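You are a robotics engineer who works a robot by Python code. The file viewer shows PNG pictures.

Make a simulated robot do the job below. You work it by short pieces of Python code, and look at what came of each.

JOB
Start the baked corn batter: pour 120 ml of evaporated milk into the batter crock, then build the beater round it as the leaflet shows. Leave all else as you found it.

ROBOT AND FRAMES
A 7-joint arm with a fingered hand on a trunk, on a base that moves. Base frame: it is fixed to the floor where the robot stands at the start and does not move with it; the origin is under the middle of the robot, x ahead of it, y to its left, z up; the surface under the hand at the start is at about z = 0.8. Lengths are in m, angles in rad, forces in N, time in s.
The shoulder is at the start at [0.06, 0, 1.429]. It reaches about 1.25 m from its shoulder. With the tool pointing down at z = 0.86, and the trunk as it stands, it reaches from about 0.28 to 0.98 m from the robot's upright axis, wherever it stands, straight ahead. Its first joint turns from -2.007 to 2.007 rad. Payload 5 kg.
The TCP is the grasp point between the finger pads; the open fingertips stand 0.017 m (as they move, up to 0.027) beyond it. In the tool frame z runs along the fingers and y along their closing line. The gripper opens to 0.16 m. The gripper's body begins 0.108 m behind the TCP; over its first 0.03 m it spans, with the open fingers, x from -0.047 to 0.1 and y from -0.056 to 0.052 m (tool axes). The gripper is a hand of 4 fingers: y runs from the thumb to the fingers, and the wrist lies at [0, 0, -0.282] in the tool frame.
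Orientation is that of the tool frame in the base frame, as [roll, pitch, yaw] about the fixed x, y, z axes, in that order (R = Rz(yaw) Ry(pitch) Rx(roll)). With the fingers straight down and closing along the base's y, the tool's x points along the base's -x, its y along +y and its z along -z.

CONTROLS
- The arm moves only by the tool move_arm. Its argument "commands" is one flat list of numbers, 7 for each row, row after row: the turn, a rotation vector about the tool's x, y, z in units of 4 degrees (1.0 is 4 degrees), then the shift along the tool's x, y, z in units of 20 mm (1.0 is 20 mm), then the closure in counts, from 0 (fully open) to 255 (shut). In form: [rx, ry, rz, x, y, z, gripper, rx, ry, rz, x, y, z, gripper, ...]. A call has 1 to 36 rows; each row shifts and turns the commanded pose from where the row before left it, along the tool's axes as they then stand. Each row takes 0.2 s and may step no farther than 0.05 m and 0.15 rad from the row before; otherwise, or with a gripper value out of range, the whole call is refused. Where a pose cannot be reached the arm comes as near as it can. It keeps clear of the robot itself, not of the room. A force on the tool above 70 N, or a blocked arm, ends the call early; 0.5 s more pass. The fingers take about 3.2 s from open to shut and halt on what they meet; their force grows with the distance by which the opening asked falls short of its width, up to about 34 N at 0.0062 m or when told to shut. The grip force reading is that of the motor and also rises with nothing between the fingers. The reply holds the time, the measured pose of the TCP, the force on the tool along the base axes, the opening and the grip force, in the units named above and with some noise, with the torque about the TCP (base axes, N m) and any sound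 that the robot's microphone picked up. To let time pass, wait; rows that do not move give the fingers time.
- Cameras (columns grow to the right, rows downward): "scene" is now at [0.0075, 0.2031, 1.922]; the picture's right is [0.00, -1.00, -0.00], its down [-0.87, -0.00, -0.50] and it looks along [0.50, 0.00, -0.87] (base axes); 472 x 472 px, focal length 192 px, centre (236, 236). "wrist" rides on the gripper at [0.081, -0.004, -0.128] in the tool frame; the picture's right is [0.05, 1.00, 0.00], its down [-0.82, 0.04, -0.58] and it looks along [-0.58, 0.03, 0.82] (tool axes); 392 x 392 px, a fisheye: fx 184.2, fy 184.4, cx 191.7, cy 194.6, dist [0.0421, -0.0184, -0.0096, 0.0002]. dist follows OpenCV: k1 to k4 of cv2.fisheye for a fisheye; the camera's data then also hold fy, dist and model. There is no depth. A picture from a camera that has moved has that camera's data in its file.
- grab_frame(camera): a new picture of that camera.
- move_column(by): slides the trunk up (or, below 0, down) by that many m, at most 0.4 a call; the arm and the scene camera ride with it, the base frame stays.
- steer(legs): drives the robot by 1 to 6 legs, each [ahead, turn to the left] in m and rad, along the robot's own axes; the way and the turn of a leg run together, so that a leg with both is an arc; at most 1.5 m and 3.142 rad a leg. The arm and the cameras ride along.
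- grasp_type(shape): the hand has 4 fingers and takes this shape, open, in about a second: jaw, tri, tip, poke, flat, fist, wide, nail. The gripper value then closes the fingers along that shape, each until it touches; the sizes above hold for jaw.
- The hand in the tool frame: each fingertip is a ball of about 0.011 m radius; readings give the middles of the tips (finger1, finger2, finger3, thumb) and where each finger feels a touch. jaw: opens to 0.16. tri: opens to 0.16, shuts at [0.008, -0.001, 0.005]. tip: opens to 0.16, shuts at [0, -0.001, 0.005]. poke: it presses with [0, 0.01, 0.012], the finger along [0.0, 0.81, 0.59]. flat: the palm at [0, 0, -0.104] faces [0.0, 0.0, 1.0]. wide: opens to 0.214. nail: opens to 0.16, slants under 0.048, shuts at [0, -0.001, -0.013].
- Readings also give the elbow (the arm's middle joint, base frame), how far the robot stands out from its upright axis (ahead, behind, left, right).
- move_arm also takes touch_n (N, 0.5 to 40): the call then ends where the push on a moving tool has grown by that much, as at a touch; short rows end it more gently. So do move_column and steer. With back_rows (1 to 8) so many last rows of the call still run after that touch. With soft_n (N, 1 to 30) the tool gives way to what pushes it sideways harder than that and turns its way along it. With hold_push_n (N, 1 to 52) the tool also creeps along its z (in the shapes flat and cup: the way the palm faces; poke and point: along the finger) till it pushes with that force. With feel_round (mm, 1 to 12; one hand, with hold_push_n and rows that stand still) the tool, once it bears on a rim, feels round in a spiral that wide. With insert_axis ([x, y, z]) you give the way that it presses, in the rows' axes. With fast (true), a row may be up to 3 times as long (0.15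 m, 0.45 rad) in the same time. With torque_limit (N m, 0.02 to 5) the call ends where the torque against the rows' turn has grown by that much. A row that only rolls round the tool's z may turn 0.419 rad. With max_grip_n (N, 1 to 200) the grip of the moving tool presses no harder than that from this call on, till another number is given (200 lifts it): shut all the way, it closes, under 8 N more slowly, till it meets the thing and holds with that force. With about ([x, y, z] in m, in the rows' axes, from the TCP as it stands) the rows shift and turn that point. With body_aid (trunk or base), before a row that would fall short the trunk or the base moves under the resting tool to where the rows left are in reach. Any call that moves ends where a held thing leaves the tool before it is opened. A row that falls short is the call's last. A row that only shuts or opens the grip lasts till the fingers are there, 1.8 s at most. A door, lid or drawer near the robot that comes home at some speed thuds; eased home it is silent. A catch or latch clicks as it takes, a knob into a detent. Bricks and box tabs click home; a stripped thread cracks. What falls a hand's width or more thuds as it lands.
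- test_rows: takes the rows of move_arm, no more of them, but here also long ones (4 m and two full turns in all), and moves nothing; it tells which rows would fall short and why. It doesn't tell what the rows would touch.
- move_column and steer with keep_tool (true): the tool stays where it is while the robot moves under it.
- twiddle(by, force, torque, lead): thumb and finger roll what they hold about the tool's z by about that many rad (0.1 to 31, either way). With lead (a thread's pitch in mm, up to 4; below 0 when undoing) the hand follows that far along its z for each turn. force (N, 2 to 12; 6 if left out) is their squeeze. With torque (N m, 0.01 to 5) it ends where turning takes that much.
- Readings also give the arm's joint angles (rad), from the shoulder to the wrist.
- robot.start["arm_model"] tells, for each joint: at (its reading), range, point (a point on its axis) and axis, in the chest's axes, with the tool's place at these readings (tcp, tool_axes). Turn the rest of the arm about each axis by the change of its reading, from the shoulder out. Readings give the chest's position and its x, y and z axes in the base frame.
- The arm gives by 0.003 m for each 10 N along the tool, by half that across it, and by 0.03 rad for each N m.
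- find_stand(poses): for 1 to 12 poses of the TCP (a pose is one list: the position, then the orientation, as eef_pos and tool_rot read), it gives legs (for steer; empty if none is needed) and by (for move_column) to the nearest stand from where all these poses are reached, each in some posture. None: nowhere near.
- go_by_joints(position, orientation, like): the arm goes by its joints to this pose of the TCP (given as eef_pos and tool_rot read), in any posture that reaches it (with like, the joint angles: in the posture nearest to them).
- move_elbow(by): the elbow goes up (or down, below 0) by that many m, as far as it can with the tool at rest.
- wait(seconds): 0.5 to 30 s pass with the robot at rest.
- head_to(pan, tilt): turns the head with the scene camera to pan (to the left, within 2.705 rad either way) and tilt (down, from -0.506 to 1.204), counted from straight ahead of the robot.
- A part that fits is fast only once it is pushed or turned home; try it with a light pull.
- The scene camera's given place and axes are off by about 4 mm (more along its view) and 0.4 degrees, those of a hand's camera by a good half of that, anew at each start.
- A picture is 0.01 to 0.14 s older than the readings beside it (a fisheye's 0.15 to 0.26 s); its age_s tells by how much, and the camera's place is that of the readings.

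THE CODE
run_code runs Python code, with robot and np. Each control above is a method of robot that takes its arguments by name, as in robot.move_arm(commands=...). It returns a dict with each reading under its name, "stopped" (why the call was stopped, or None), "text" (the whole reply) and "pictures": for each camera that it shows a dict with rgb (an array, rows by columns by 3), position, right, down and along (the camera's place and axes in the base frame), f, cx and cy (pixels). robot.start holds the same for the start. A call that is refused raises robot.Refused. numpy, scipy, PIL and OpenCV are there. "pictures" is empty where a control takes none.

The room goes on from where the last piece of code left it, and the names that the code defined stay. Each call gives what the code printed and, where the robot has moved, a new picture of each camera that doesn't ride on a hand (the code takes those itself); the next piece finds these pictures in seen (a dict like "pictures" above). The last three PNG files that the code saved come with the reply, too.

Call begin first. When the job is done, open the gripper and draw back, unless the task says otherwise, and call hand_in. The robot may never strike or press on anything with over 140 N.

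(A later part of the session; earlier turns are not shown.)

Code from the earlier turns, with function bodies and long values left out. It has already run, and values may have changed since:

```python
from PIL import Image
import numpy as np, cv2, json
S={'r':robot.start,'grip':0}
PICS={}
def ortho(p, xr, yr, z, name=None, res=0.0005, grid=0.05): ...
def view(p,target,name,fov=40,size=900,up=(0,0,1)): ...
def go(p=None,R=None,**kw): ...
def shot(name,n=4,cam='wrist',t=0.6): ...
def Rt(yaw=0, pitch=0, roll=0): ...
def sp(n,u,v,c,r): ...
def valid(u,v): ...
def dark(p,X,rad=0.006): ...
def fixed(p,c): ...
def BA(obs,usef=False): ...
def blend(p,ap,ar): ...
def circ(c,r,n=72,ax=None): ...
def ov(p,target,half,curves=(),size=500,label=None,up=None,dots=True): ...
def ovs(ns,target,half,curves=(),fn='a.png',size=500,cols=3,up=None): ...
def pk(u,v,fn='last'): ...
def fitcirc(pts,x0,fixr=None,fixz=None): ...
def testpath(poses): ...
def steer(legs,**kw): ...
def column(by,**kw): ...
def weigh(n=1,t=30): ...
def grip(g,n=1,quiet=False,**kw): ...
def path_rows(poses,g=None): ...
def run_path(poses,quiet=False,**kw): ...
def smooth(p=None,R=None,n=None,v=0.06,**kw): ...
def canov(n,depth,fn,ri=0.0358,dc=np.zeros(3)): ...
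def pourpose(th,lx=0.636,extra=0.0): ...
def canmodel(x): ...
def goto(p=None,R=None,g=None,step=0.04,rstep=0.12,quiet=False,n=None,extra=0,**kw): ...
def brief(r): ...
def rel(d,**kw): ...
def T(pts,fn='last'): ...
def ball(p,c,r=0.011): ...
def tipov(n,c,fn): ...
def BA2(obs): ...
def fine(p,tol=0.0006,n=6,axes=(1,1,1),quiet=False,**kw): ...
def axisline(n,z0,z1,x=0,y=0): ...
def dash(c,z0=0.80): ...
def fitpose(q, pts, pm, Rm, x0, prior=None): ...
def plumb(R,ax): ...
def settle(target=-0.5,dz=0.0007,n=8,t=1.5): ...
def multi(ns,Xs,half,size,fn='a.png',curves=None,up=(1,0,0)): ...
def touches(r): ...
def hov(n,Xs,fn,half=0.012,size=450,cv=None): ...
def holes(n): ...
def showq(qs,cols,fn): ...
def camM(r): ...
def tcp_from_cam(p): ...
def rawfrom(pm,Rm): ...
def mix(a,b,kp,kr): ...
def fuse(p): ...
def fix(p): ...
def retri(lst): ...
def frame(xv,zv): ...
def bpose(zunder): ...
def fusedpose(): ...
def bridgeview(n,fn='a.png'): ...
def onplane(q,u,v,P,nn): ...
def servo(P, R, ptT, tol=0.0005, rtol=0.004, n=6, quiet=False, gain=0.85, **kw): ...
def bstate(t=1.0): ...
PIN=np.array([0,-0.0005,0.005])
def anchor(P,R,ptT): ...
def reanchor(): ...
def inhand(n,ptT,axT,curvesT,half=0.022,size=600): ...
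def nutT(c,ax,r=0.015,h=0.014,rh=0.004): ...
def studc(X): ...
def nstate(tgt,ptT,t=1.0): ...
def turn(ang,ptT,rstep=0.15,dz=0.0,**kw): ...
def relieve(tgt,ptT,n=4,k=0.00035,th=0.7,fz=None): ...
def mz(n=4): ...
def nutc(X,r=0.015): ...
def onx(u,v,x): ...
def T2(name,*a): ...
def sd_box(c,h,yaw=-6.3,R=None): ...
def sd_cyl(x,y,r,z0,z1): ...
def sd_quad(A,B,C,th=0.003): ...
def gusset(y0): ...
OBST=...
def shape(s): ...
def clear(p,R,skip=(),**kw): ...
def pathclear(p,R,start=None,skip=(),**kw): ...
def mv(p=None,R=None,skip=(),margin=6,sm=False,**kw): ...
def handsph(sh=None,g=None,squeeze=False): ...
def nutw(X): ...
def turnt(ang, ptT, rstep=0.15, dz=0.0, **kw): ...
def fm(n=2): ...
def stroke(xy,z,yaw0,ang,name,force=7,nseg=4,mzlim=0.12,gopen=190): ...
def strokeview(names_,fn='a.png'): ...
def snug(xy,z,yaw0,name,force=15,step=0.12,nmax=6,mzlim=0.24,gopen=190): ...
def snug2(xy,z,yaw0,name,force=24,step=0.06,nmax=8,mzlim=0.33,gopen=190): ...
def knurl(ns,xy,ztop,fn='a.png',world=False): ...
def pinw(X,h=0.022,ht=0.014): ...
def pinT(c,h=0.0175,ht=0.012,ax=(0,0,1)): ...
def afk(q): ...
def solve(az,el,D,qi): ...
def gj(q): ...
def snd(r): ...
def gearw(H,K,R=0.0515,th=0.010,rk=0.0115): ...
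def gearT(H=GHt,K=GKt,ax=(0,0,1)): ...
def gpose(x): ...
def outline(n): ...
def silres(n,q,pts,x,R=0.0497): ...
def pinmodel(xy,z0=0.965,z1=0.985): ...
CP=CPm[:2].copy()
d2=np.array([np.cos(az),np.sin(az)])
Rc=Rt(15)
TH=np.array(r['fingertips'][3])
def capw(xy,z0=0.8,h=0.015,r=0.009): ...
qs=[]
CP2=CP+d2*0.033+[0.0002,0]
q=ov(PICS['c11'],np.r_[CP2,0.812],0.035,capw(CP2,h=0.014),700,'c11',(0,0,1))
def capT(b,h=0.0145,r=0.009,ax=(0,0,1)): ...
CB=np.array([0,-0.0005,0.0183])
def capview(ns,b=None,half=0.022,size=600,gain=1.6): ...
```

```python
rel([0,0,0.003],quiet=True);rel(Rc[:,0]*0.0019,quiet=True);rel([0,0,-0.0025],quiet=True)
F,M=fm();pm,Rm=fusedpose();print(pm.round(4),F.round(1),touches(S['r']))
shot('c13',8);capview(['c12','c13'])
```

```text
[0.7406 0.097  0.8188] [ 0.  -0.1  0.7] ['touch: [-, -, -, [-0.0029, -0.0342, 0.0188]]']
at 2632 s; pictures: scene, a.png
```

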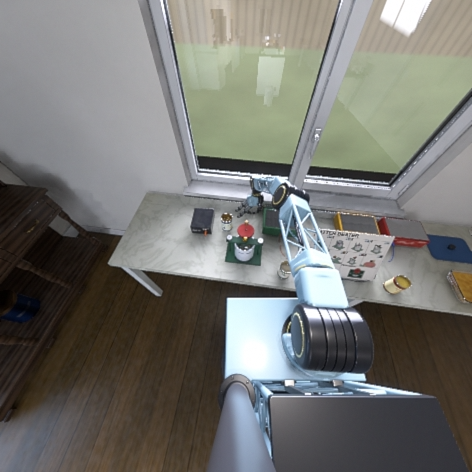

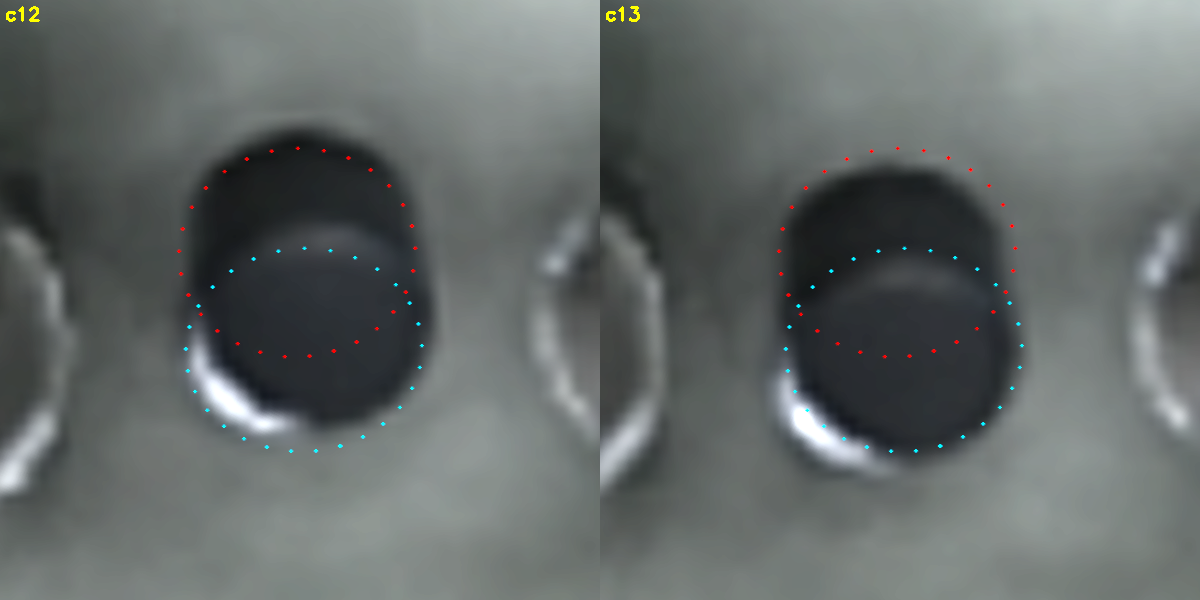

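```python
rel(-Rc[:,0]*0.0007+[0,0,0.0003],quiet=True)
F,M=fm();pm,Rm=fusedpose();print(pm.round(4),F.round(1),touches(S['r']))
shot('c14',8);capview(['c13','c14'])
```

```text
[0.7419 0.0969 0.819 ] [-0.2  0.1  0.5] []
at 2634 s; pictures: scene, a.png
```

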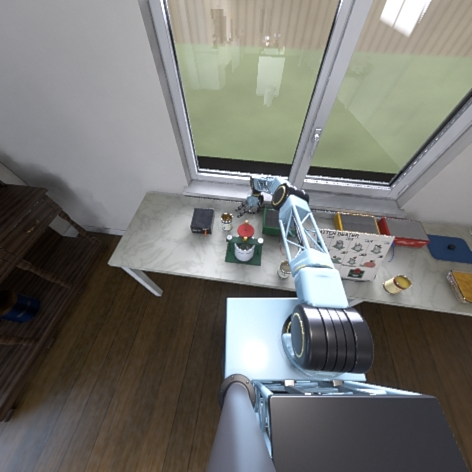

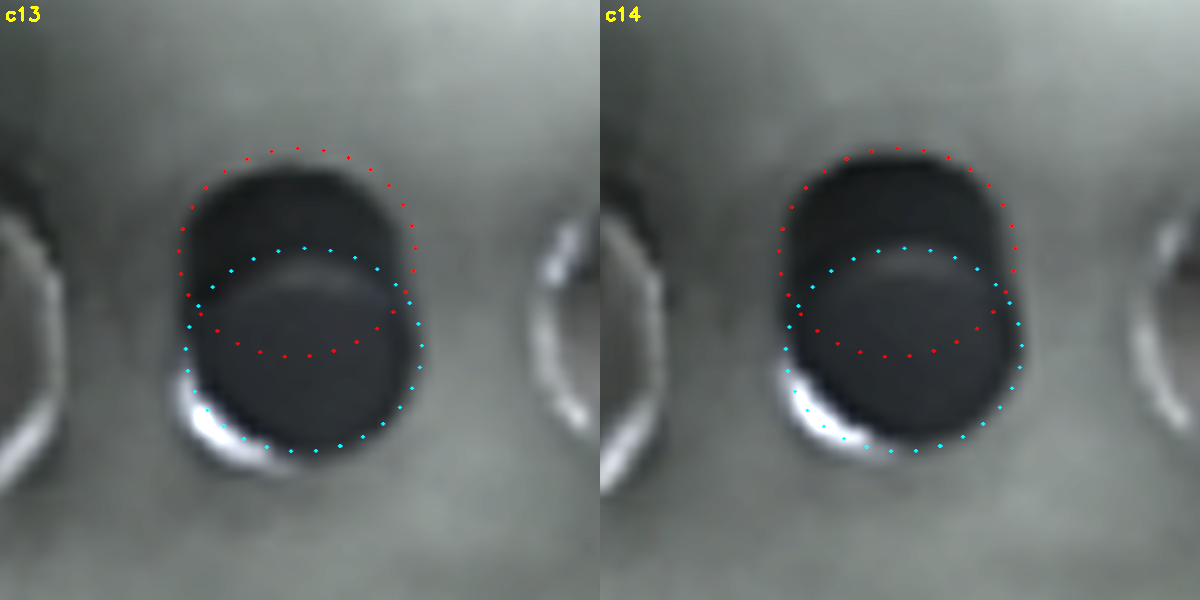

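```python
grip(215,1,quiet=True,max_grip_n=6);grip(236,6,max_grip_n=6)
F,M=fm();print(F.round(1),touches(S['r']))
shot('c15',6)
r=rel([0,0,0.006],quiet=True,step=0.002);snd(r)
F,M=fm();print(F.round(1),touches(S['r']),S['r']['gripper_width'],S['r']['gripper_force'])
shot('c16',6);capview(['c15','c16'])
```

```text
time:2637.3 | eef_pos:[0.742, 0.0971, 0.8198] | tool_rot:[-3.14, -0.002, -2.881] | wrist_force:[-0.3, -0.4, 0.1] | mean force:[-0.07, 0.13, 0.2] | moment:[-0.02, 0.02, 0.0] | gripper_width:0.0144 | gripper_force:6.4
    ['touch: [-, [-0.0013, 0.0092, 0.006], -, [0.0, -0.0084, 0.0056]]']
   tips [[0.0292, 0.1066, -0.0007], [-0.0001, 0.0167, 0.0055], [-0.0298, 0.1063, -0.0007], [-0.0001, -0.0203, 0.0041]]
[ 0.1 -0.2  0. ] ['touch: [-, [-0.0012, 0.0091, 0.0059], -, [0.0001, -0.0089, 0.0046]]']
[0.2 0.  0.1] ['touch: [-, [-0.0012, 0.0093, 0.0056], -, [-0.0001, -0.0097, 0.0044]]'] 0.0144 5.8
at 2642 s; pictures: scene, a.png
```

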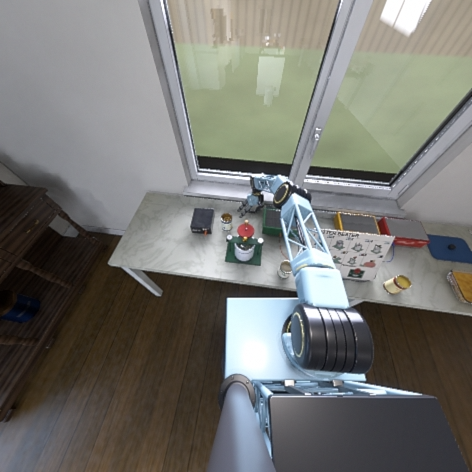

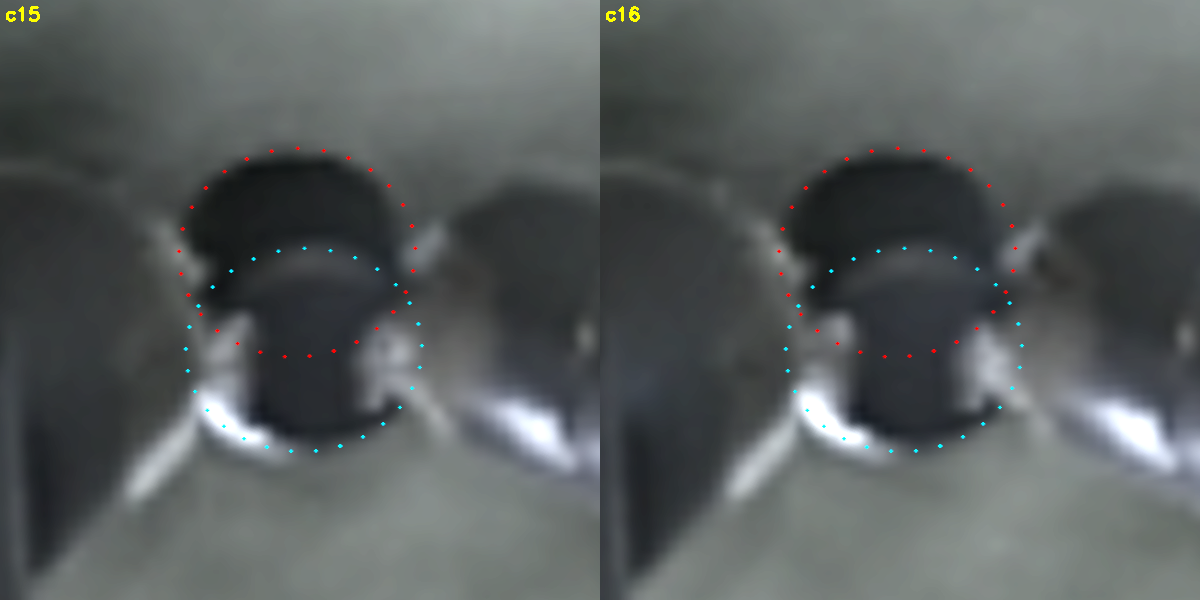

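```python
mv([0.715,0.105,0.85],Rc,sm=True,n=10)
mv([0.66,0.11,1.06],Rc,sm=True,n=20)
Rk=Rt(-10)
PN2=np.array([0.4650,0.1645])
mv(np.r_[PN2+[0.03,0],1.06],Rk,sm=True,n=24);shot('c17',8)
print(clear(np.r_[PN2,0.9935],Rk,skip=('pin',))[:4],S['r']['gripper_width'],touches(S['r']))
mv(np.r_[PN2,1.045],Rk,sm=True,n=10);shot('c18',8)
def pm2(xy): return [circ(np.r_[xy,0.975],0.0045,24),circ(np.r_[xy,0.982],0.0042,24),circ(np.r_[xy,0.9865],0.0015,14)]
ovs(['r16','r17','r18','c17','c18'],np.r_[PN2,0.98],0.014,pm2(PN2),'b.png',400,3,up=(1,0,0))
capview(['c16','c18'])
```

```text
[(0, 'gear', 'finger'), (10, 'barm', 'finger'), (15, 'nutL', 'idle'), (16, 'knob', 'finger')] 0.0144 ['touch: [-, [-0.0005, 0.0088, 0.0063], -, [-0.0005, -0.009, 0.0045]]']
at 2657 s; pictures: scene, b.png, a.png
```

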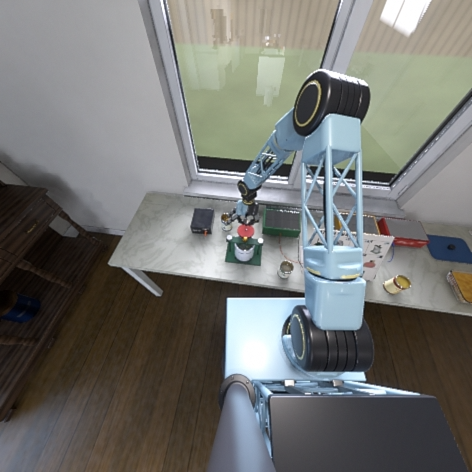

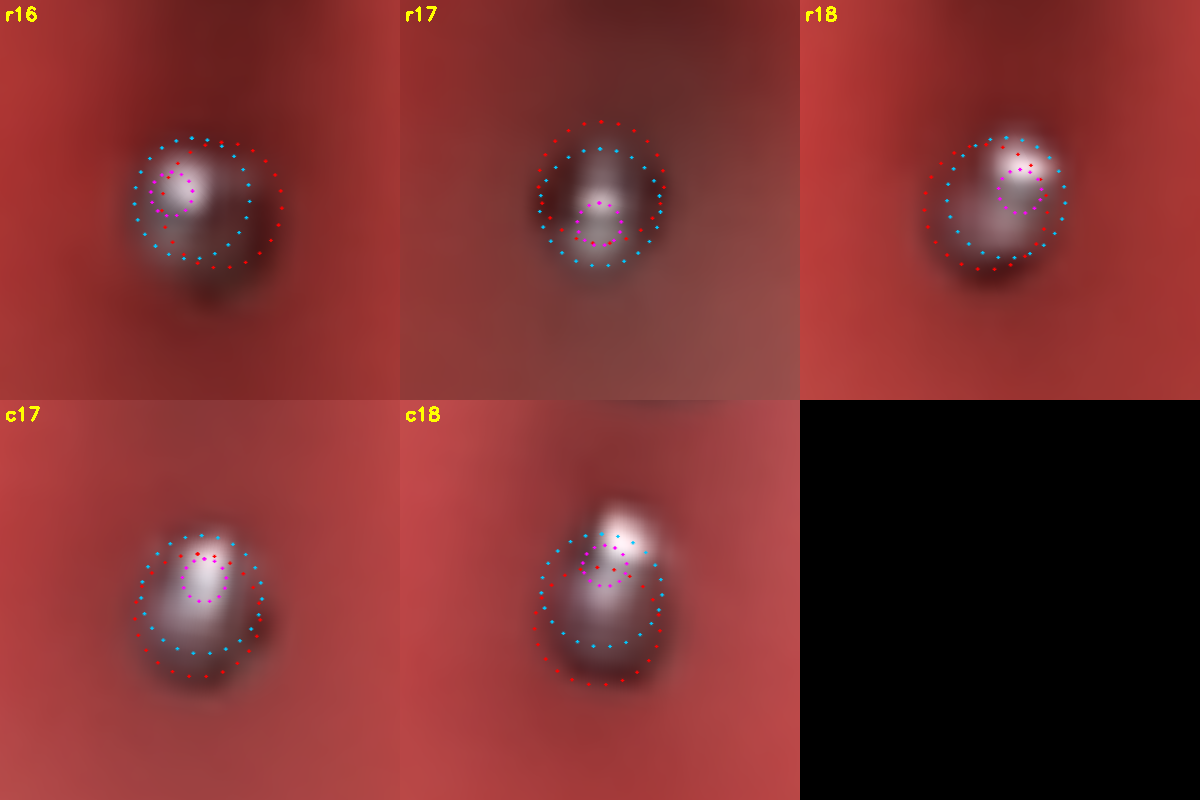

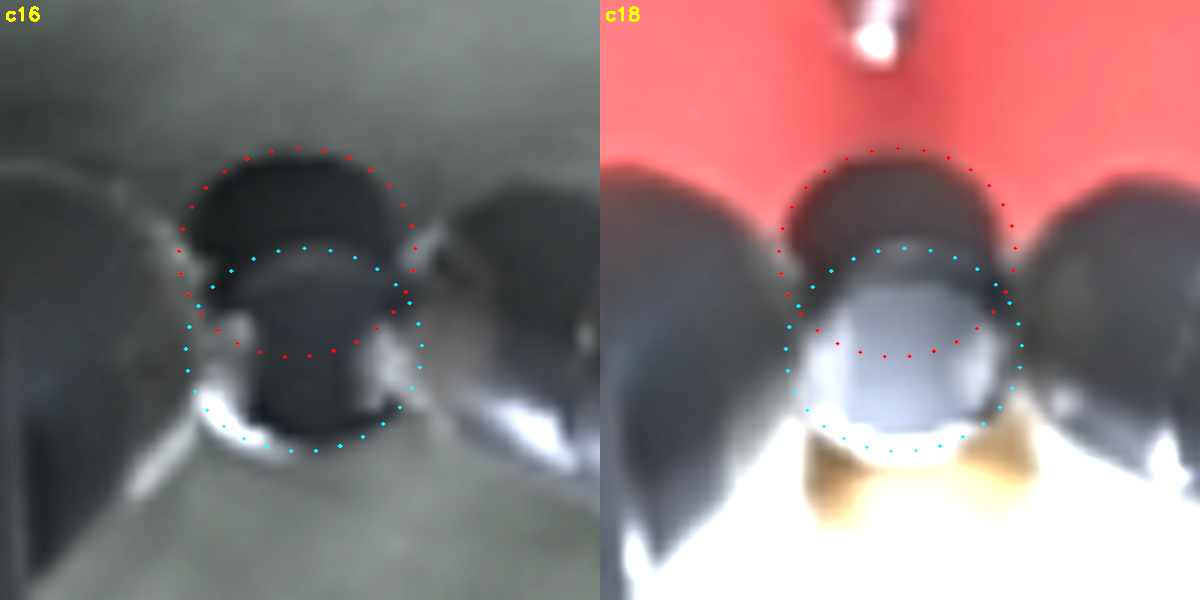

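```python
PN2=np.array([0.4651,0.1643]);CB=np.array([-0.0002,-0.0007,0.0188])
grip(238,2,quiet=True,max_grip_n=8)
mv(np.r_[PN2,0.999]-Rk@CB,Rk,step=0.008,skip=('pin',),touch_n=4)
servo(np.r_[PN2,0.991],Rk,CB,tol=0.0006,rtol=0.007,n=4,gain=0.55,touch_n=4)
SN=False
for i in range(18):
    r=rel([0,0,-0.0013],quiet=True);snd(r);SN|='heard' in r['text']
    r,e=nstate(np.r_[PN2,0.975],CB);snd(r);SN|='heard' in r['text']
    F=np.array(r['mean force'])
    if np.linalg.norm(F[:2])>2.5 or F[2]>2.5 or e[2]<-0.002 or SN:break
shot('c19',8);capview(['c18','c19'],gain=1.2)
```

```text
servo [ 2.6 -1.8  9.6] [-0.4 -0.6 -6.4]
  servo [ 0.9 -0.4  3.7] [ 0.2 -0.8  1.2]
  servo [-0.4  0.6  2. ] [ 1.  -2.1  0.5]
  servo [-0.3  0.9 -0.5] [ 0.5 -0.9  0.7]
  servo [0.5 0.7 1.5] [ 0.  -1.9  1.6]
[ 0.7  0.7 14.9] [0.0, 0.09, 0.09] [-0.02, 0.01, -0.03] 0.0138 7.9 ['touch: [-, [-0.0011, 0.0085, 0.0064], -, [-0.0001, -0.0088, 0.005]]']
[ 1.  -0.4 14. ] [0.05, -0.1, -0.17] [0.01, 0.02, -0.01] 0.0138 7.8 ['touch: [-, [-0.0012, 0.0089, 0.0061], -, [-0.0003, -0.0086, 0.0055]]']
[ 0.2 -0.1 12.1] [-0.09, 0.02, 0.04] [0.01, 0.0, 0.01] 0.0138 8.3 ['touch: [-, [-0.0007, 0.0087, 0.0057], -, [0.0, -0.0095, 0.0053]]']
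[ 0.2  0.1 10.8] [0.2, -0.09, -0.12] [0.0, 0.02, 0.0] 0.0136 8.2 ['touch: [-, [-0.0008, 0.0086, 0.0068], -, [-0.0009, -0.0093, 0.0042]]']
[0.6 0.1 9.2] [-0.38, -0.45, 0.36] [-0.01, 0.01, 0.0] 0.0136 8.3 ['touch: [-, [-0.0008, 0.0096, 0.006], -, [-0.0004, -0.0089, 0.0058]]']
[-0.5  0.   8.4] [-0.63, -1.17, 0.54] [-0.02, 0.02, 0.0] 0.0136 8.1 ['touch: [-, [-0.001, 0.0089, 0.0058], -, [0.0002, -0.0096, 0.005]]']
[-0.4  0.7  8.6] [-0.59, -2.46, 1.23] [-0.06, -0.01, 0.0] 0.0136 8.0 ['touch: [-, [-0.0006, 0.0086, 0.0062], -, [0.0004, -0.009, 0.0043]]']
at 2675 s; pictures: scene, a.png
```

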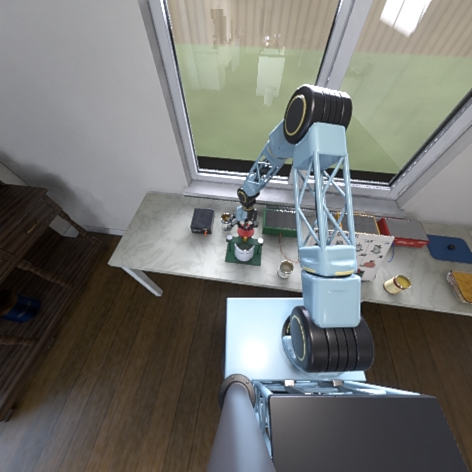

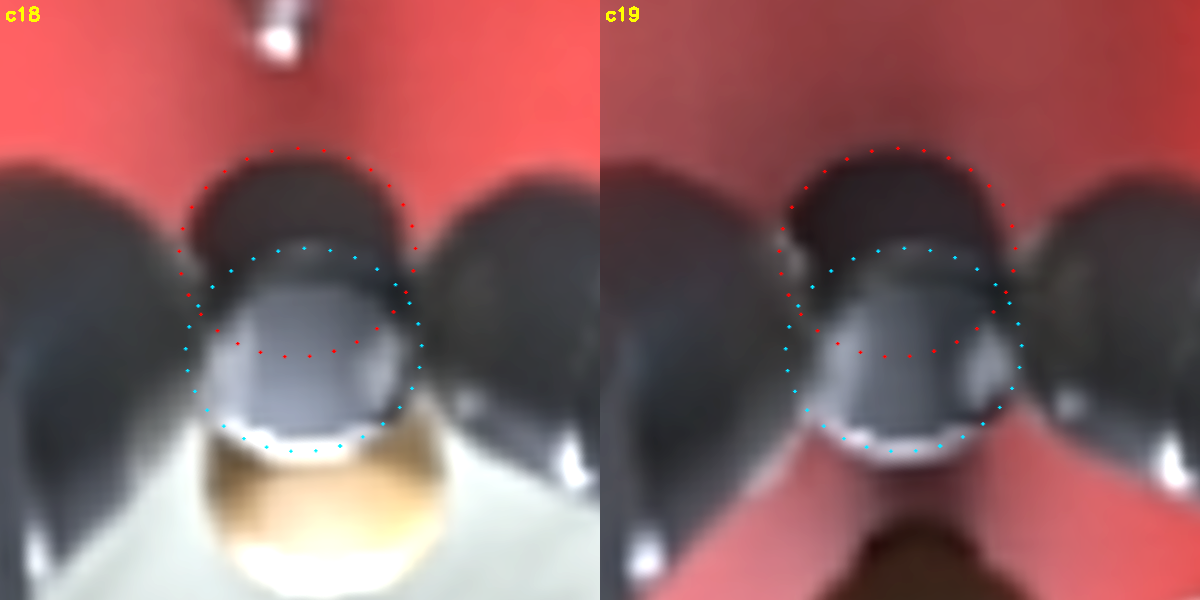

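```python
rel([-0.0003,-0.001,0],quiet=True);r,e=nstate(np.r_[PN2,0.975],CB);F=np.array(r['mean force'])
for i in range(16):
    dxy=np.clip(F[:2]*0.0004,-0.0008,0.0008)*(np.abs(F[:2])>0.6)
    dz=-0.0012 if np.linalg.norm(F[:2])<2 else 0
    r=rel(np.r_[dxy,dz],quiet=True);snd(r);SN|='heard' in r['text']
    r,e=nstate(np.r_[PN2,0.975],CB);snd(r);SN|='heard' in r['text']
    F=np.array(r['mean force'])
    if np.linalg.norm(F[:2])>4 or F[2]>3.5 or e[2]<-0.002 or SN:break
shot('c20',8);capview(['c19','c20'],gain=1.2)
```

```text
[0.1 0.2 8.1] [-0.49, 0.07, 0.24] [0.01, 0.03, 0.0] 0.0136 8.3 ['touch: [-, [-0.0007, 0.0091, 0.0064], -, [0.0001, -0.0085, 0.0045]]']
[ 0.  -0.8  6.2] [-0.51, -0.29, 0.21] [0.0, 0.02, -0.04] 0.0136 8.4 ['touch: [-, [-0.0013, 0.0097, 0.0061], -, [-0.0002, -0.0087, 0.0047]]']
[-1.  -0.5  4.7] [-0.55, 0.52, 0.25] [-0.02, 0.0, -0.02] 0.0136 7.9 ['touch: [-, [-0.0017, 0.0086, 0.0057], -, [-0.0008, -0.0083, 0.0058]]']
[-0.3 -1.   3.3] [0.08, 0.13, -0.15] [0.02, 0.01, 0.04] 0.0136 8.2 ['touch: [-, [-0.0014, 0.009, 0.0061], -, [-0.0003, -0.0095, 0.0048]]']
[-0.1  0.   2.4] [-0.18, 0.09, -0.06] [0.01, -0.03, 0.0] 0.0136 7.7 ['touch: [-, [-0.0006, 0.0096, 0.0059], -, [-0.0003, -0.0091, 0.0054]]']
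[-0.1  0.1  2.3] [-0.27, -0.22, 0.27] [0.04, 0.0, -0.02] 0.0136 7.9 ['touch: [-, [-0.0006, 0.0094, 0.0061], -, [0.0, -0.0086, 0.0055]]']
[-0.5  0.5  1.5] [-0.88, -2.34, 4.51] [-0.08, 0.01, 0.02] 0.0137 8.1 ['touch: [-, [-0.0009, 0.0088, 0.0057], -, [-0.0005, -0.012, 0.0078]]']
at 2686 s; pictures: scene, a.png
```

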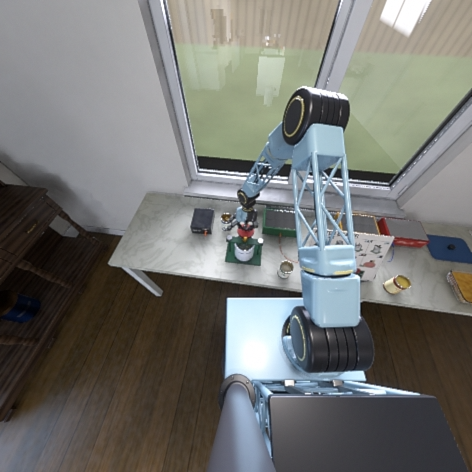

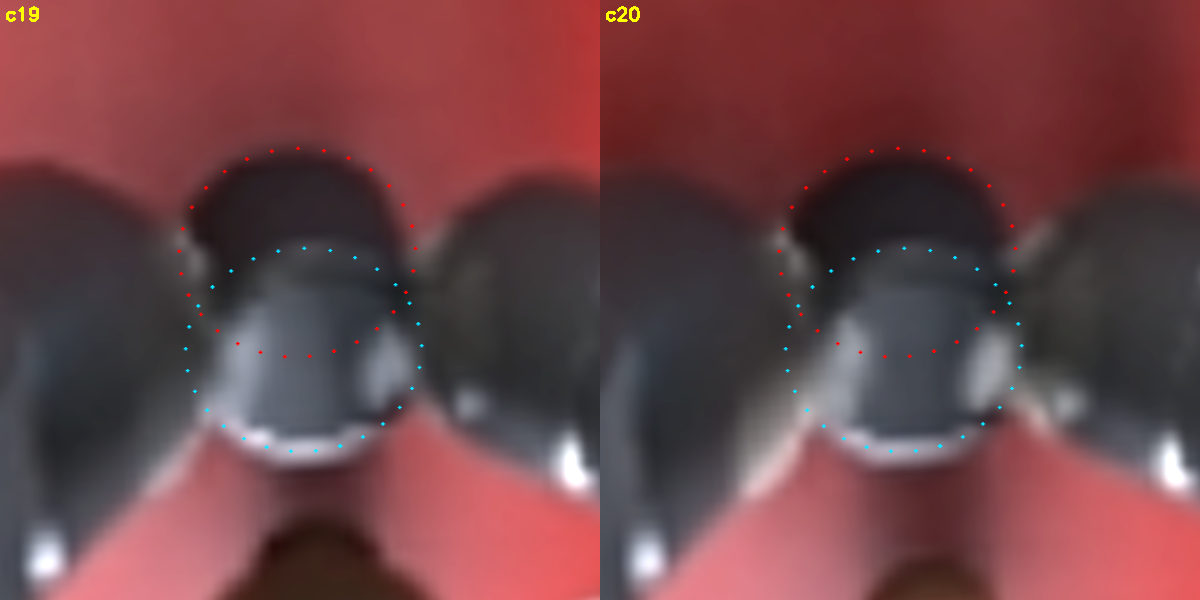

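```python
r=rel([0,0,0.0012],quiet=True);snd(r)
r=grip(212,3,quiet=True);snd(r)
r=rel([0,0,0.024],quiet=True,step=0.005,touch_n=4);snd(r)
shot('c21',6)
FT=np.array(S['r']['fingertips'][1]);print(FT)
FP=np.array([0,FT[1]-0.0015,0.0178])
mv(np.r_[PN2,0.997]-Rk@FP,Rk,step=0.008,skip=('pin',),touch_n=4)
servo(np.r_[PN2,0.995],Rk,FP,tol=0.0008,rtol=0.007,n=3,gain=0.55,touch_n=4)
SN=False
for i in range(16):
    r=rel([0,0,-0.001],quiet=True);snd(r);SN|='heard' in r['text']
    r,e=nstate(np.r_[PN2,0.9895],FP);snd(r);SN|='heard' in r['text']
    F=np.array(r['mean force'])
    if np.linalg.norm(F[:2])>4 or F[2]>9 or e[2]<-0.005 or SN:break
shot('c22',6)
ovs(['c21','c22'],np.r_[PN2,0.983],0.03,capw(PN2,0.9755,0.0145),'a.png',600,2,up=(0,0,1))
```

```text
[0.0004 0.0237 0.0068]
  servo [1.3 0.2 0.8] [ 0.  -1.7 -6. ]
  servo [0.9 0.2 1.2] [-0.8 -2.   2.3]
  servo [ 1.6 -0.9  1. ] [-0.7 -1.9  1.9]
  servo [ 0. -1.  1.] [-1.1 -0.7  2.8]
[ 0.2 -0.1  4. ] [0.24, 0.09, 0.01] [-0.02, 0.0, 0.0] 0.0269 0.0 []
[0.1 0.1 3.4] [-0.02, 0.02, 1.48] [0.01, 0.01, -0.03] 0.028 0.1 ['touch: [-, [0.0005, 0.0217, 0.0175], -, -]']
[ 0.4 -0.1  3.1] [-0.04, 0.46, 4.98] [0.09, -0.02, 0.0] 0.028 0.1 ['touch: [-, [0.0009, 0.0221, 0.0183], -, -]']
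[ 0.2 -0.2  3.2] [1.14, -0.58, 7.25] [0.16, -0.04, -0.04] 0.0276 0.0 ['touch: [-, [0.0004, 0.0217, 0.0181], -, -]']
[ 0.3 -0.3  3.2] [-0.31, -0.97, 8.08] [0.17, 0.03, -0.03] 0.0273 0.1 ['touch: [-, [0.0012, 0.0222, 0.0178], -, -]']
   SOUND ['heard: snap']
[0.4 0.1 3.2] [-0.54, -0.86, 10.67] [0.22, 0.0, 0.02] 0.027 0.0 ['touch: [-, [0.0002, 0.0224, 0.0182], -, -]']
at 2705 s; pictures: scene, a.png
```

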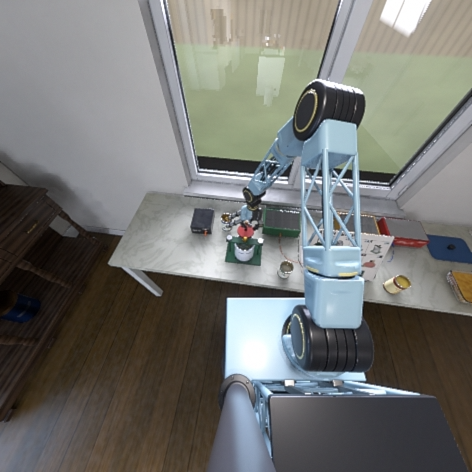

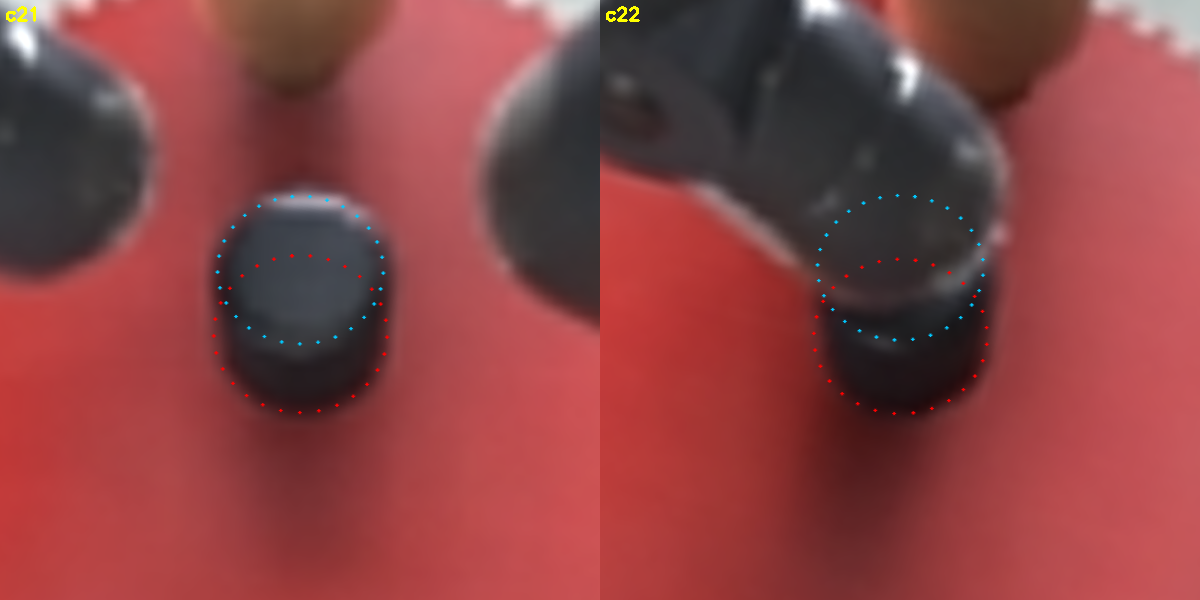

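```python
r=rel([0,0,0.012],quiet=True,step=0.004);snd(r)
grip(203,2,quiet=True)
mv(np.r_[PN2,0.999]-Rk@CB,Rk,step=0.008,skip=('pin',),touch_n=4)
goto(np.r_[PN2,0.981]-Rk@CB,Rk,step=0.005,quiet=True,touch_n=4)
servo(np.r_[PN2,0.9785],Rk,CB,tol=0.0007,rtol=0.007,n=3,gain=0.55,touch_n=4)
grip(215,1,quiet=True,max_grip_n=8);r=grip(238,6,max_grip_n=8);snd(r)
r,e=nstate(np.r_[PN2,0.975],CB)
shot('c23',4)
for i in range(5):
    r=rel([0,0,0.0007],quiet=True);snd(r)
    r,e=nstate(np.r_[PN2,0.975],CB,t=1.5);snd(r)
    if r['mean force'][2]<-2.0:break
shot('c24',4)
r=rel([0,0,-0.0007],quiet=True);snd(r)
r=grip(203,4,quiet=True);snd(r)
r=rel([0,0,0.05],quiet=True,step=0.008,touch_n=4);snd(r)
shot('c25',6)
ovs(['c23','c24','c25'],np.r_[PN2,0.983],0.03,capw(PN2,0.9755,0.0145),'a.png',500,3,up=(0,0,1))
```

```text
servo [ 1.1 -0.4  3.2] [-0.3 -1.6 -6.8]
  servo [0.4 1.5 0.9] [-0.8 -0.2  1.7]
  servo [-0.  -0.2  0.9] [ 0.2 -0.1  2.1]
  servo [ 0.  -1.3  0.1] [-0.  -0.2  1.5]
time:2717.1 | eef_pos:[0.4647, 0.164, 0.9973] | tool_rot:[3.141, 0.0, 2.968] | wrist_force:[-0.2, 0.2, 0.3] | mean force:[0.25, 0.61, 0.18] | moment:[0.05, -0.03, -0.01] | gripper_width:0.014 | gripper_force:8.2
    ['touch: [-, [0.0009, 0.0092, 0.006], -, [0.0005, -0.0088, 0.0048]]']
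   tips [[0.0301, 0.0978, 0.0036], [0.0, 0.0174, 0.006], [-0.0306, 0.097, 0.0031], [0.0004, -0.0201, 0.0042]]
[ 0.1 -1.1  3.5] [0.51, 0.97, -0.38] [-0.05, 0.01, -0.01] 0.014 7.9 ['touch: [-, [0.0009, 0.0085, 0.0063], -, [0.0, -0.0088, 0.0045]]']
[ 0.3 -1.5  3.8] [-0.05, 1.77, 0.1] [0.02, 0.01, -0.02] 0.0136 7.8 ['touch: [-, [0.0008, 0.0087, 0.0071], -, [0.0014, -0.0089, 0.0045]]']
[ 0.3 -1.7  4. ] [-0.55, 2.69, -0.4] [0.01, 0.02, -0.01] 0.0135 8.0 ['touch: [-, [0.0004, 0.0094, 0.0077], -, [0.0009, -0.0089, 0.006]]']
[ 1.3 -0.7  4.6] [-0.25, 2.75, -1.91] [0.01, -0.02, -0.02] 0.0132 7.8 ['touch: [-, [0.0013, 0.0096, 0.0068], -, [0.0009, -0.0093, 0.0059]]']
[ 1.4 -0.3  5. ] [-0.57, 1.13, -3.08] [-0.02, 0.04, -0.01] 0.0131 8.0 ['touch: [-, [0.0005, 0.0089, 0.0066], -, [0.0008, -0.0093, 0.0067]]']
at 2732 s; pictures: scene, a.png
```

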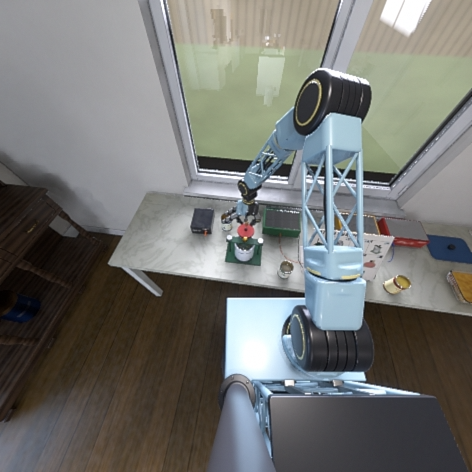

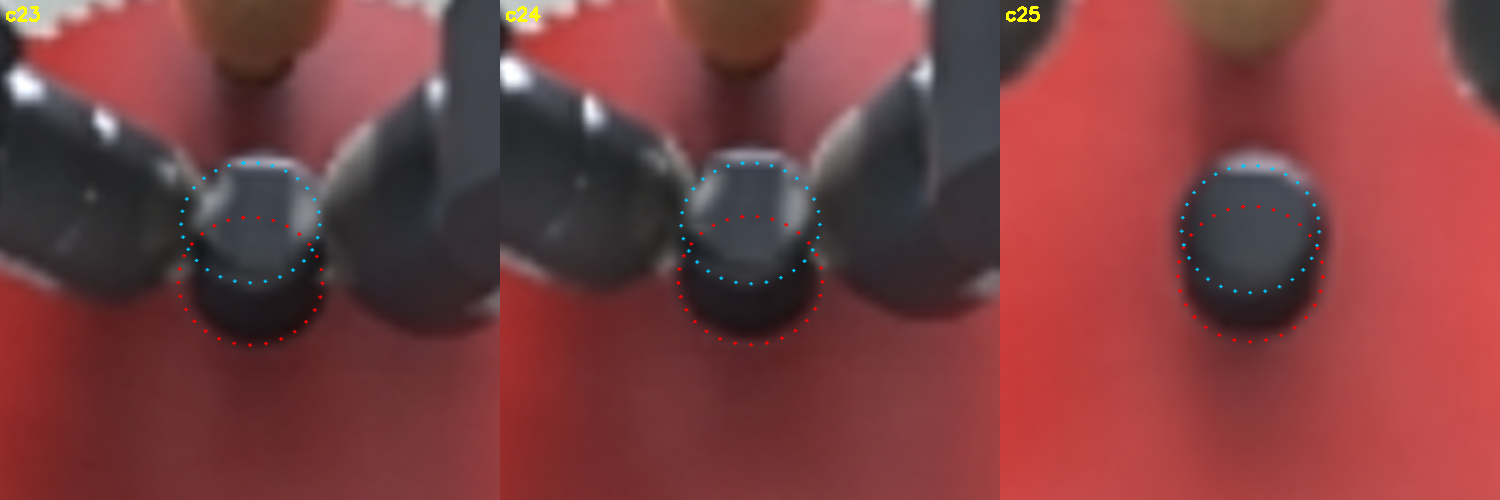

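```python
OBST['pin']=sd_cyl(PN2[0],PN2[1],0.009,0.95,0.993)
mv([0.44,0.17,1.10],Rt(-6),sm=True)
grip(20,8,quiet=True)
mv([0.41,0.17,1.12],Rt(-6,45),sm=True)
mv([0.385,0.17,1.075],Rt(-6,85),sm=True);shot('v0',10)
print(PICS['v0']['position'])
mv([0.41,0.17,1.14],Rt(-6,45),sm=True)
mv([0.44,0.20,1.14],Rt(-60,45),sm=True)
mv([0.45,0.22,1.12],Rt(-96,60),sm=True)
mv([0.455,0.22,1.075],Rt(-96,85),sm=True);shot('v1',10)
print(PICS['v1']['position'],S['r']['elbow'])
view(PICS['v0'],[0.41,0.17,0.94],'a.png',95,1000)
view(PICS['v1'],[0.44,0.17,0.965],'b.png',55,1000)
```

```text
[0.25528979 0.17889705 1.00879034]
time:2756.9 | eef_pos:[0.4559, 0.2194, 1.0837] | tool_rot:[-3.127, 1.388, 1.481] | wrist_force:[0.6, 0.7, 0.1] | moment:[0.05, -0.01, -0.01] | gripper_width:0.1469 | gripper_force:0.0
    ['stops so far: 1', "stopped in row 7: the arm was blocked (arm near the robot's body); the commanded pose is now the measured one"]
Traceback (most recent call last):
  File "code188", line 10, in <module>
    mv([0.455,0.22,1.075],Rt(-96,85),sm=True);shot('v1',10)
    ~~^^^^^^^^^^^^^^^^^^^^^^^^^^^^^^^^^^^^^^^
  File "code98", line 69, in mv
    if r['stopped']: raise RuntimeError('stopped: '+r['stopped'])
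                     ^^^^^^^^^^^^^^^^^^^^^^^^^^^^^^^^^^^^^^^^^^^^
RuntimeError: stopped: stopped in row 7: the arm was blocked (arm near the robot's body); the commanded pose is now the measured one
at 2757 s; pictures: scene
```

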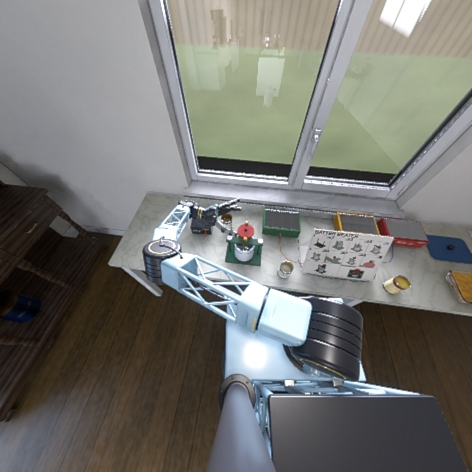

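```python
print(S['r']['text'])
shot('v1',10)
mv([0.45,0.22,1.13],Rt(-96,55),sm=True)
mv([0.44,0.18,1.15],Rt(-60,20),sm=True)
print(S['r']['elbow'],S['r']['joint angles'])
view(PICS['v0'],[0.41,0.17,0.94],'a.png',95,1000)
view(PICS['v1'],[0.44,0.17,0.965],'b.png',55,1000)
```

```text
time: 2756.9
eef_pos: [0.4559, 0.2194, 1.0837]
tool_rot: [-3.127, 1.388, 1.481]
wrist_force: [0.6, 0.7, 0.1]
moment: [0.05, -0.01, -0.01]
gripper_width: 0.1469
gripper_force: 0.0
shape: tip
fingertips: [[0.0295, 0.1248, -0.0148], [0.0006, 0.0836, 0.0064], [-0.0299, 0.1235, -0.0135], [0.0003, -0.0863, 0.0044]]
joint angles: [-1.178, 1.686, -1.072, 1.187, 0.133, 1.578, 0.515]
elbow: [0.081, 0.4514, 1.3544]
joints allow a turn about the tool's z of: [0.175, -4.189]
trunk travel left (down, up): [-0.788, 0.202]
robot x, y, heading: [-0.1979, 0.0016, 0.029]
stands out: [0.795, 0.31, 0.546, 0.35]
chest position: [-0.1945, 0.002, 1.4341]
chest axes: [[0.9997, 0.024, -0.0003], [-0.024, 0.9997, -0.0004], [0.0003, 0.0004, 1.0]]
head pan, tilt: [0.002, 0.998]
stops so far: 1
stopped in row 7: the arm was blocked (arm near the robot's body); the commanded pose is now the measured one
[0.0798, 0.3175, 1.756] [-1.028, 0.799, -0.75, 2.019, 0.349, 0.485, -0.353]
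at 2763 s; pictures: scene, a.png, b.png
```

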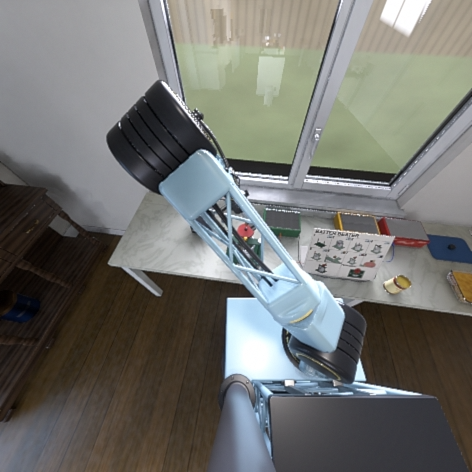

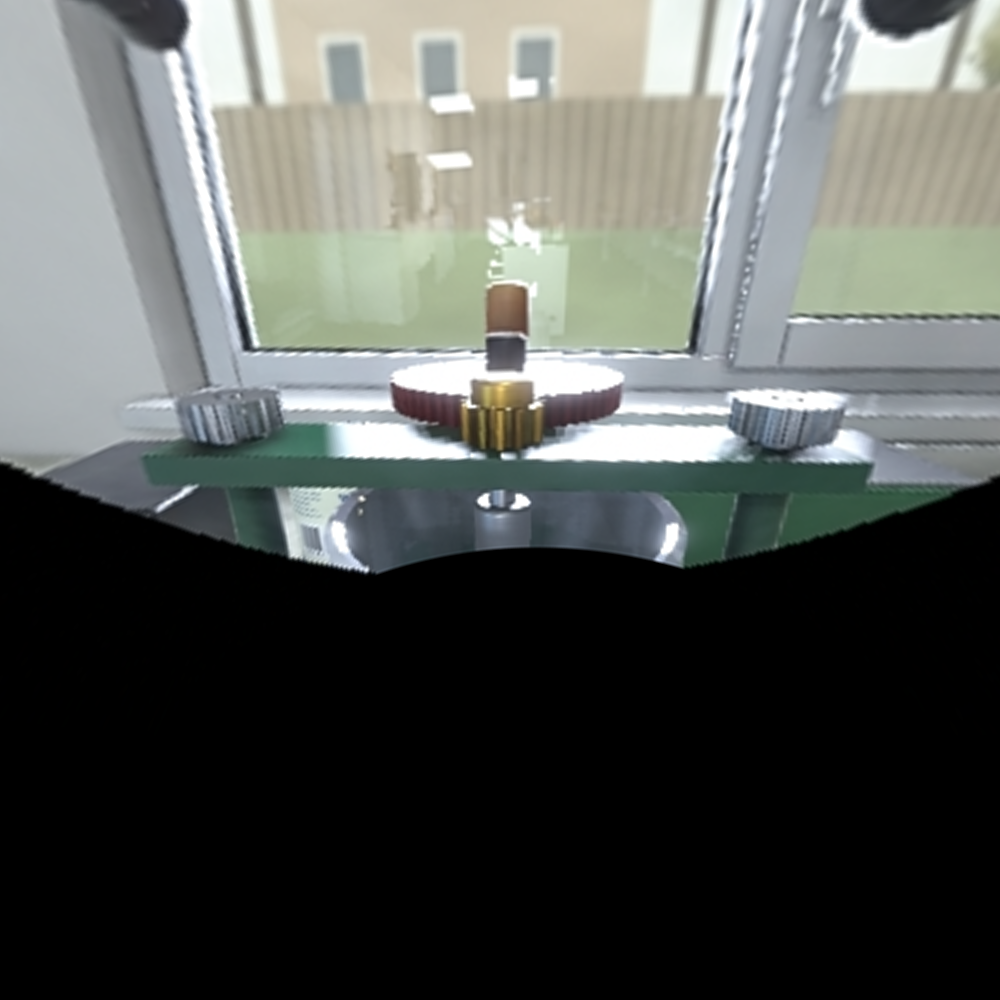

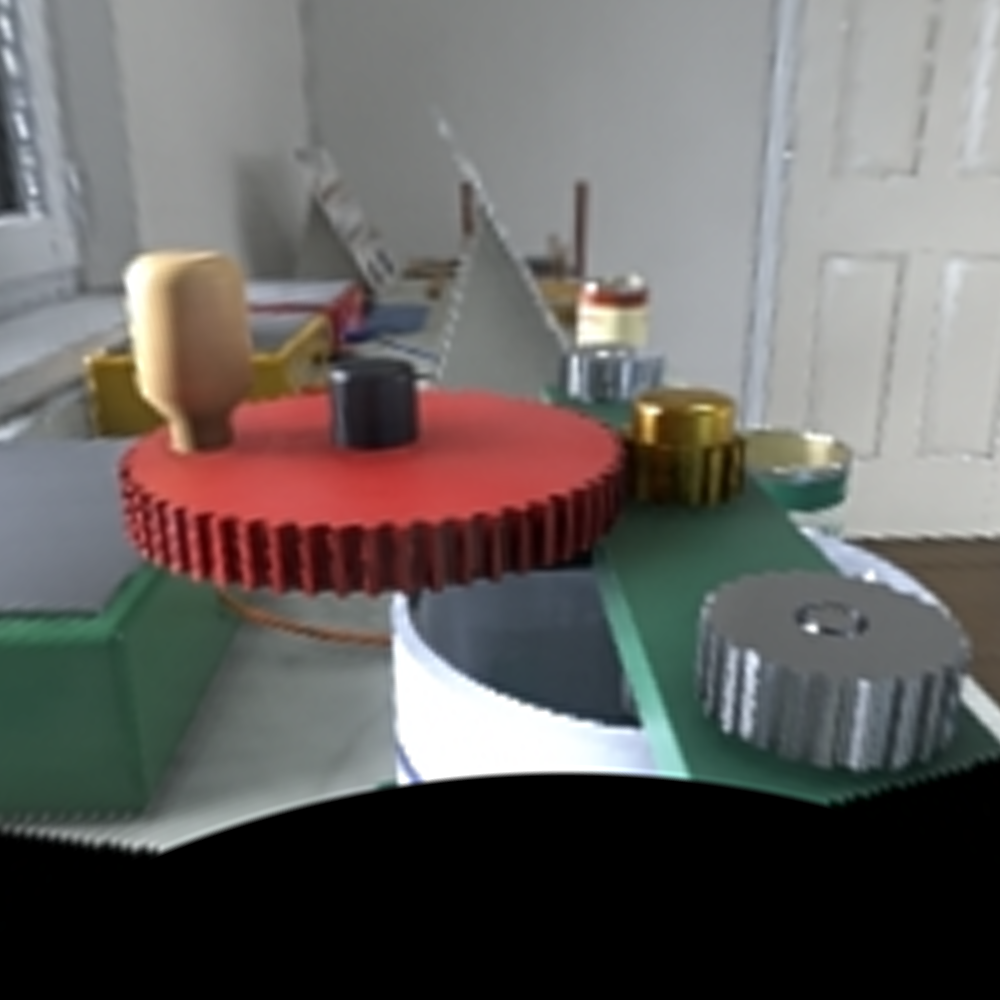

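```python
Rn=Rt(-5.3)
mv([0.49,0.16,1.10],Rn,sm=True)
print(S['r']['elbow'],S['r']['joint angles'])
grip(180,7,quiet=True)
KN=PN2+0.036*np.array([np.cos(np.radians(-5.3)),np.sin(np.radians(-5.3))])
OBST['knob']=sd_cyl(KN[0],KN[1],0.012,0.975,1.014)
mv(np.r_[KN,1.045],Rn,sm=True);shot('f0',6)
mv(np.r_[KN,1.010],Rn,step=0.008,touch_n=4);shot('f1',6)
ty=Rn[:,1]
for i in range(5):
    r=rel(ty*(0.010 if i==0 else 0.0025),quiet=True,step=0.002,touch_n=4);snd(r)
    F,M=fm();print(S['r']['eef_pos'],F.round(1),touches(S['r']))
    if r['stopped'] or np.linalg.norm(F)>3:break
shot('f2',6)
ovs(['f0','f1','f2'],[0.425,0.167,0.96],0.11,[],'a.png',640,3,up=(1,0,0))
```

```text
[0.2222, 0.1284, 1.7568] [-0.333, 0.766, -0.141, 1.862, 0.192, 0.525, -1.386]
[0.4997, 0.1703, 1.0113] [-0.1  0.4 -0. ] []
[0.5018, 0.1735, 1.0096] [-0.3  0.1 -0. ] []
[0.5013, 0.1768, 1.0103] [-0.3 -0.5 -0.2] ['touch: [-, -, -, [0.0006, -0.0236, 0.0037]]']
[0.5009, 0.1795, 1.0091] [-0.2 -0.3 -0.4] ['touch: [-, -, -, [-0.0012, -0.0244, 0.0039]]']
[0.5016, 0.1809, 1.0092] [-0.2 -0.4 -0. ] ['touch: [-, -, -, [-0.0001, -0.0241, 0.0045]]']
at 2786 s; pictures: scene, a.png
```

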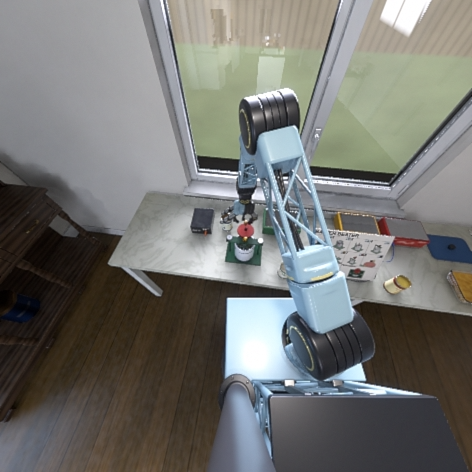

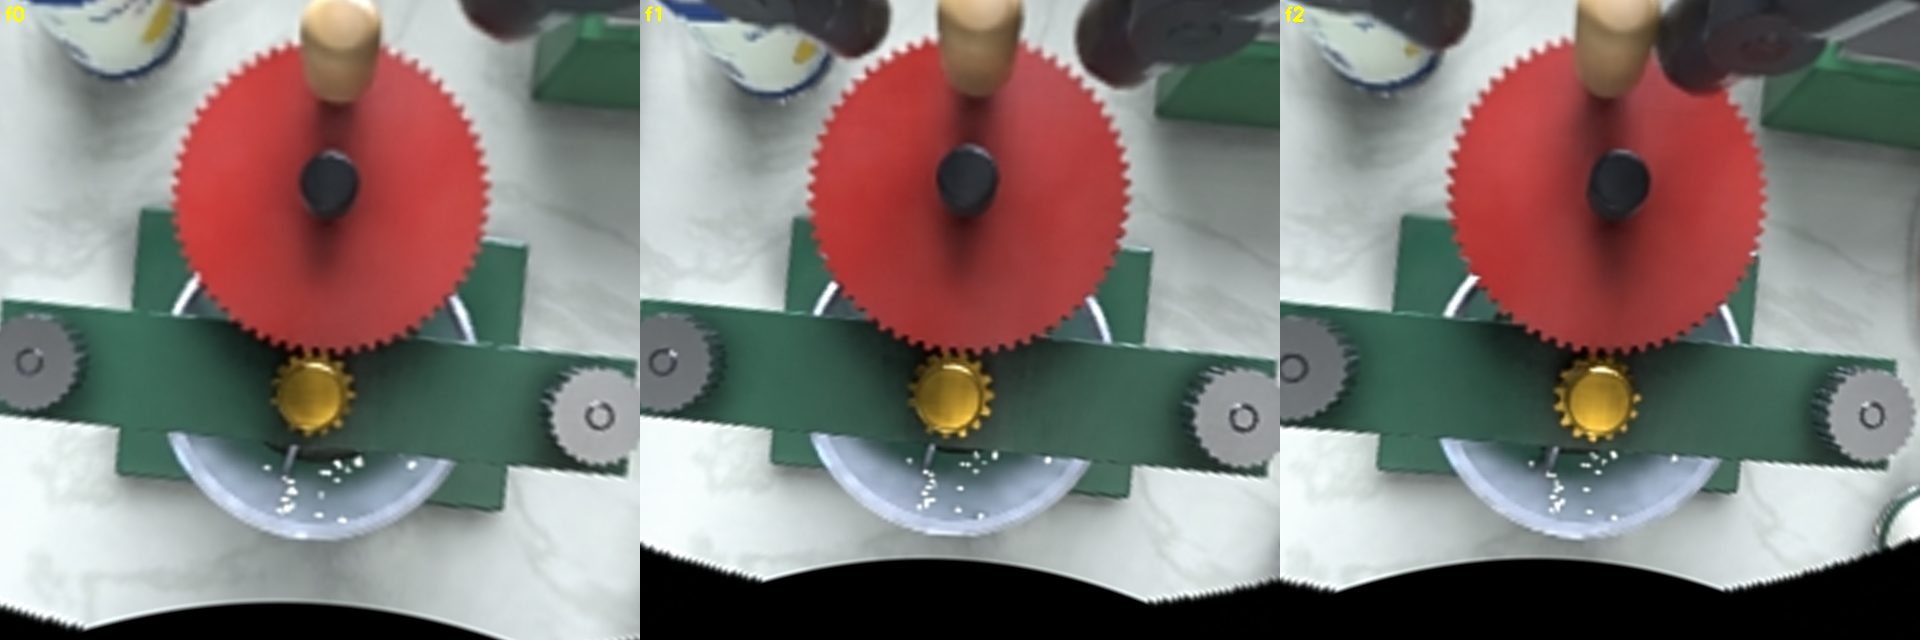

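```python
ims=[ortho(PICS[n],(0.355,0.445),(0.125,0.215),0.977,None,0.00015,grid=0.01) for n in ['f0','f1','f2']]
Image.fromarray(np.hstack(ims)).save('a.png')
# leaflet's view from above for comparison
p=PICS['L3'];Image.fromarray(p['rgb'][8:88,145:245][::-1,::-1].copy()).resize((1200,960),Image.BICUBIC).save('b.png')
```

```text
at 2786 s; pictures: a.png, b.png
```

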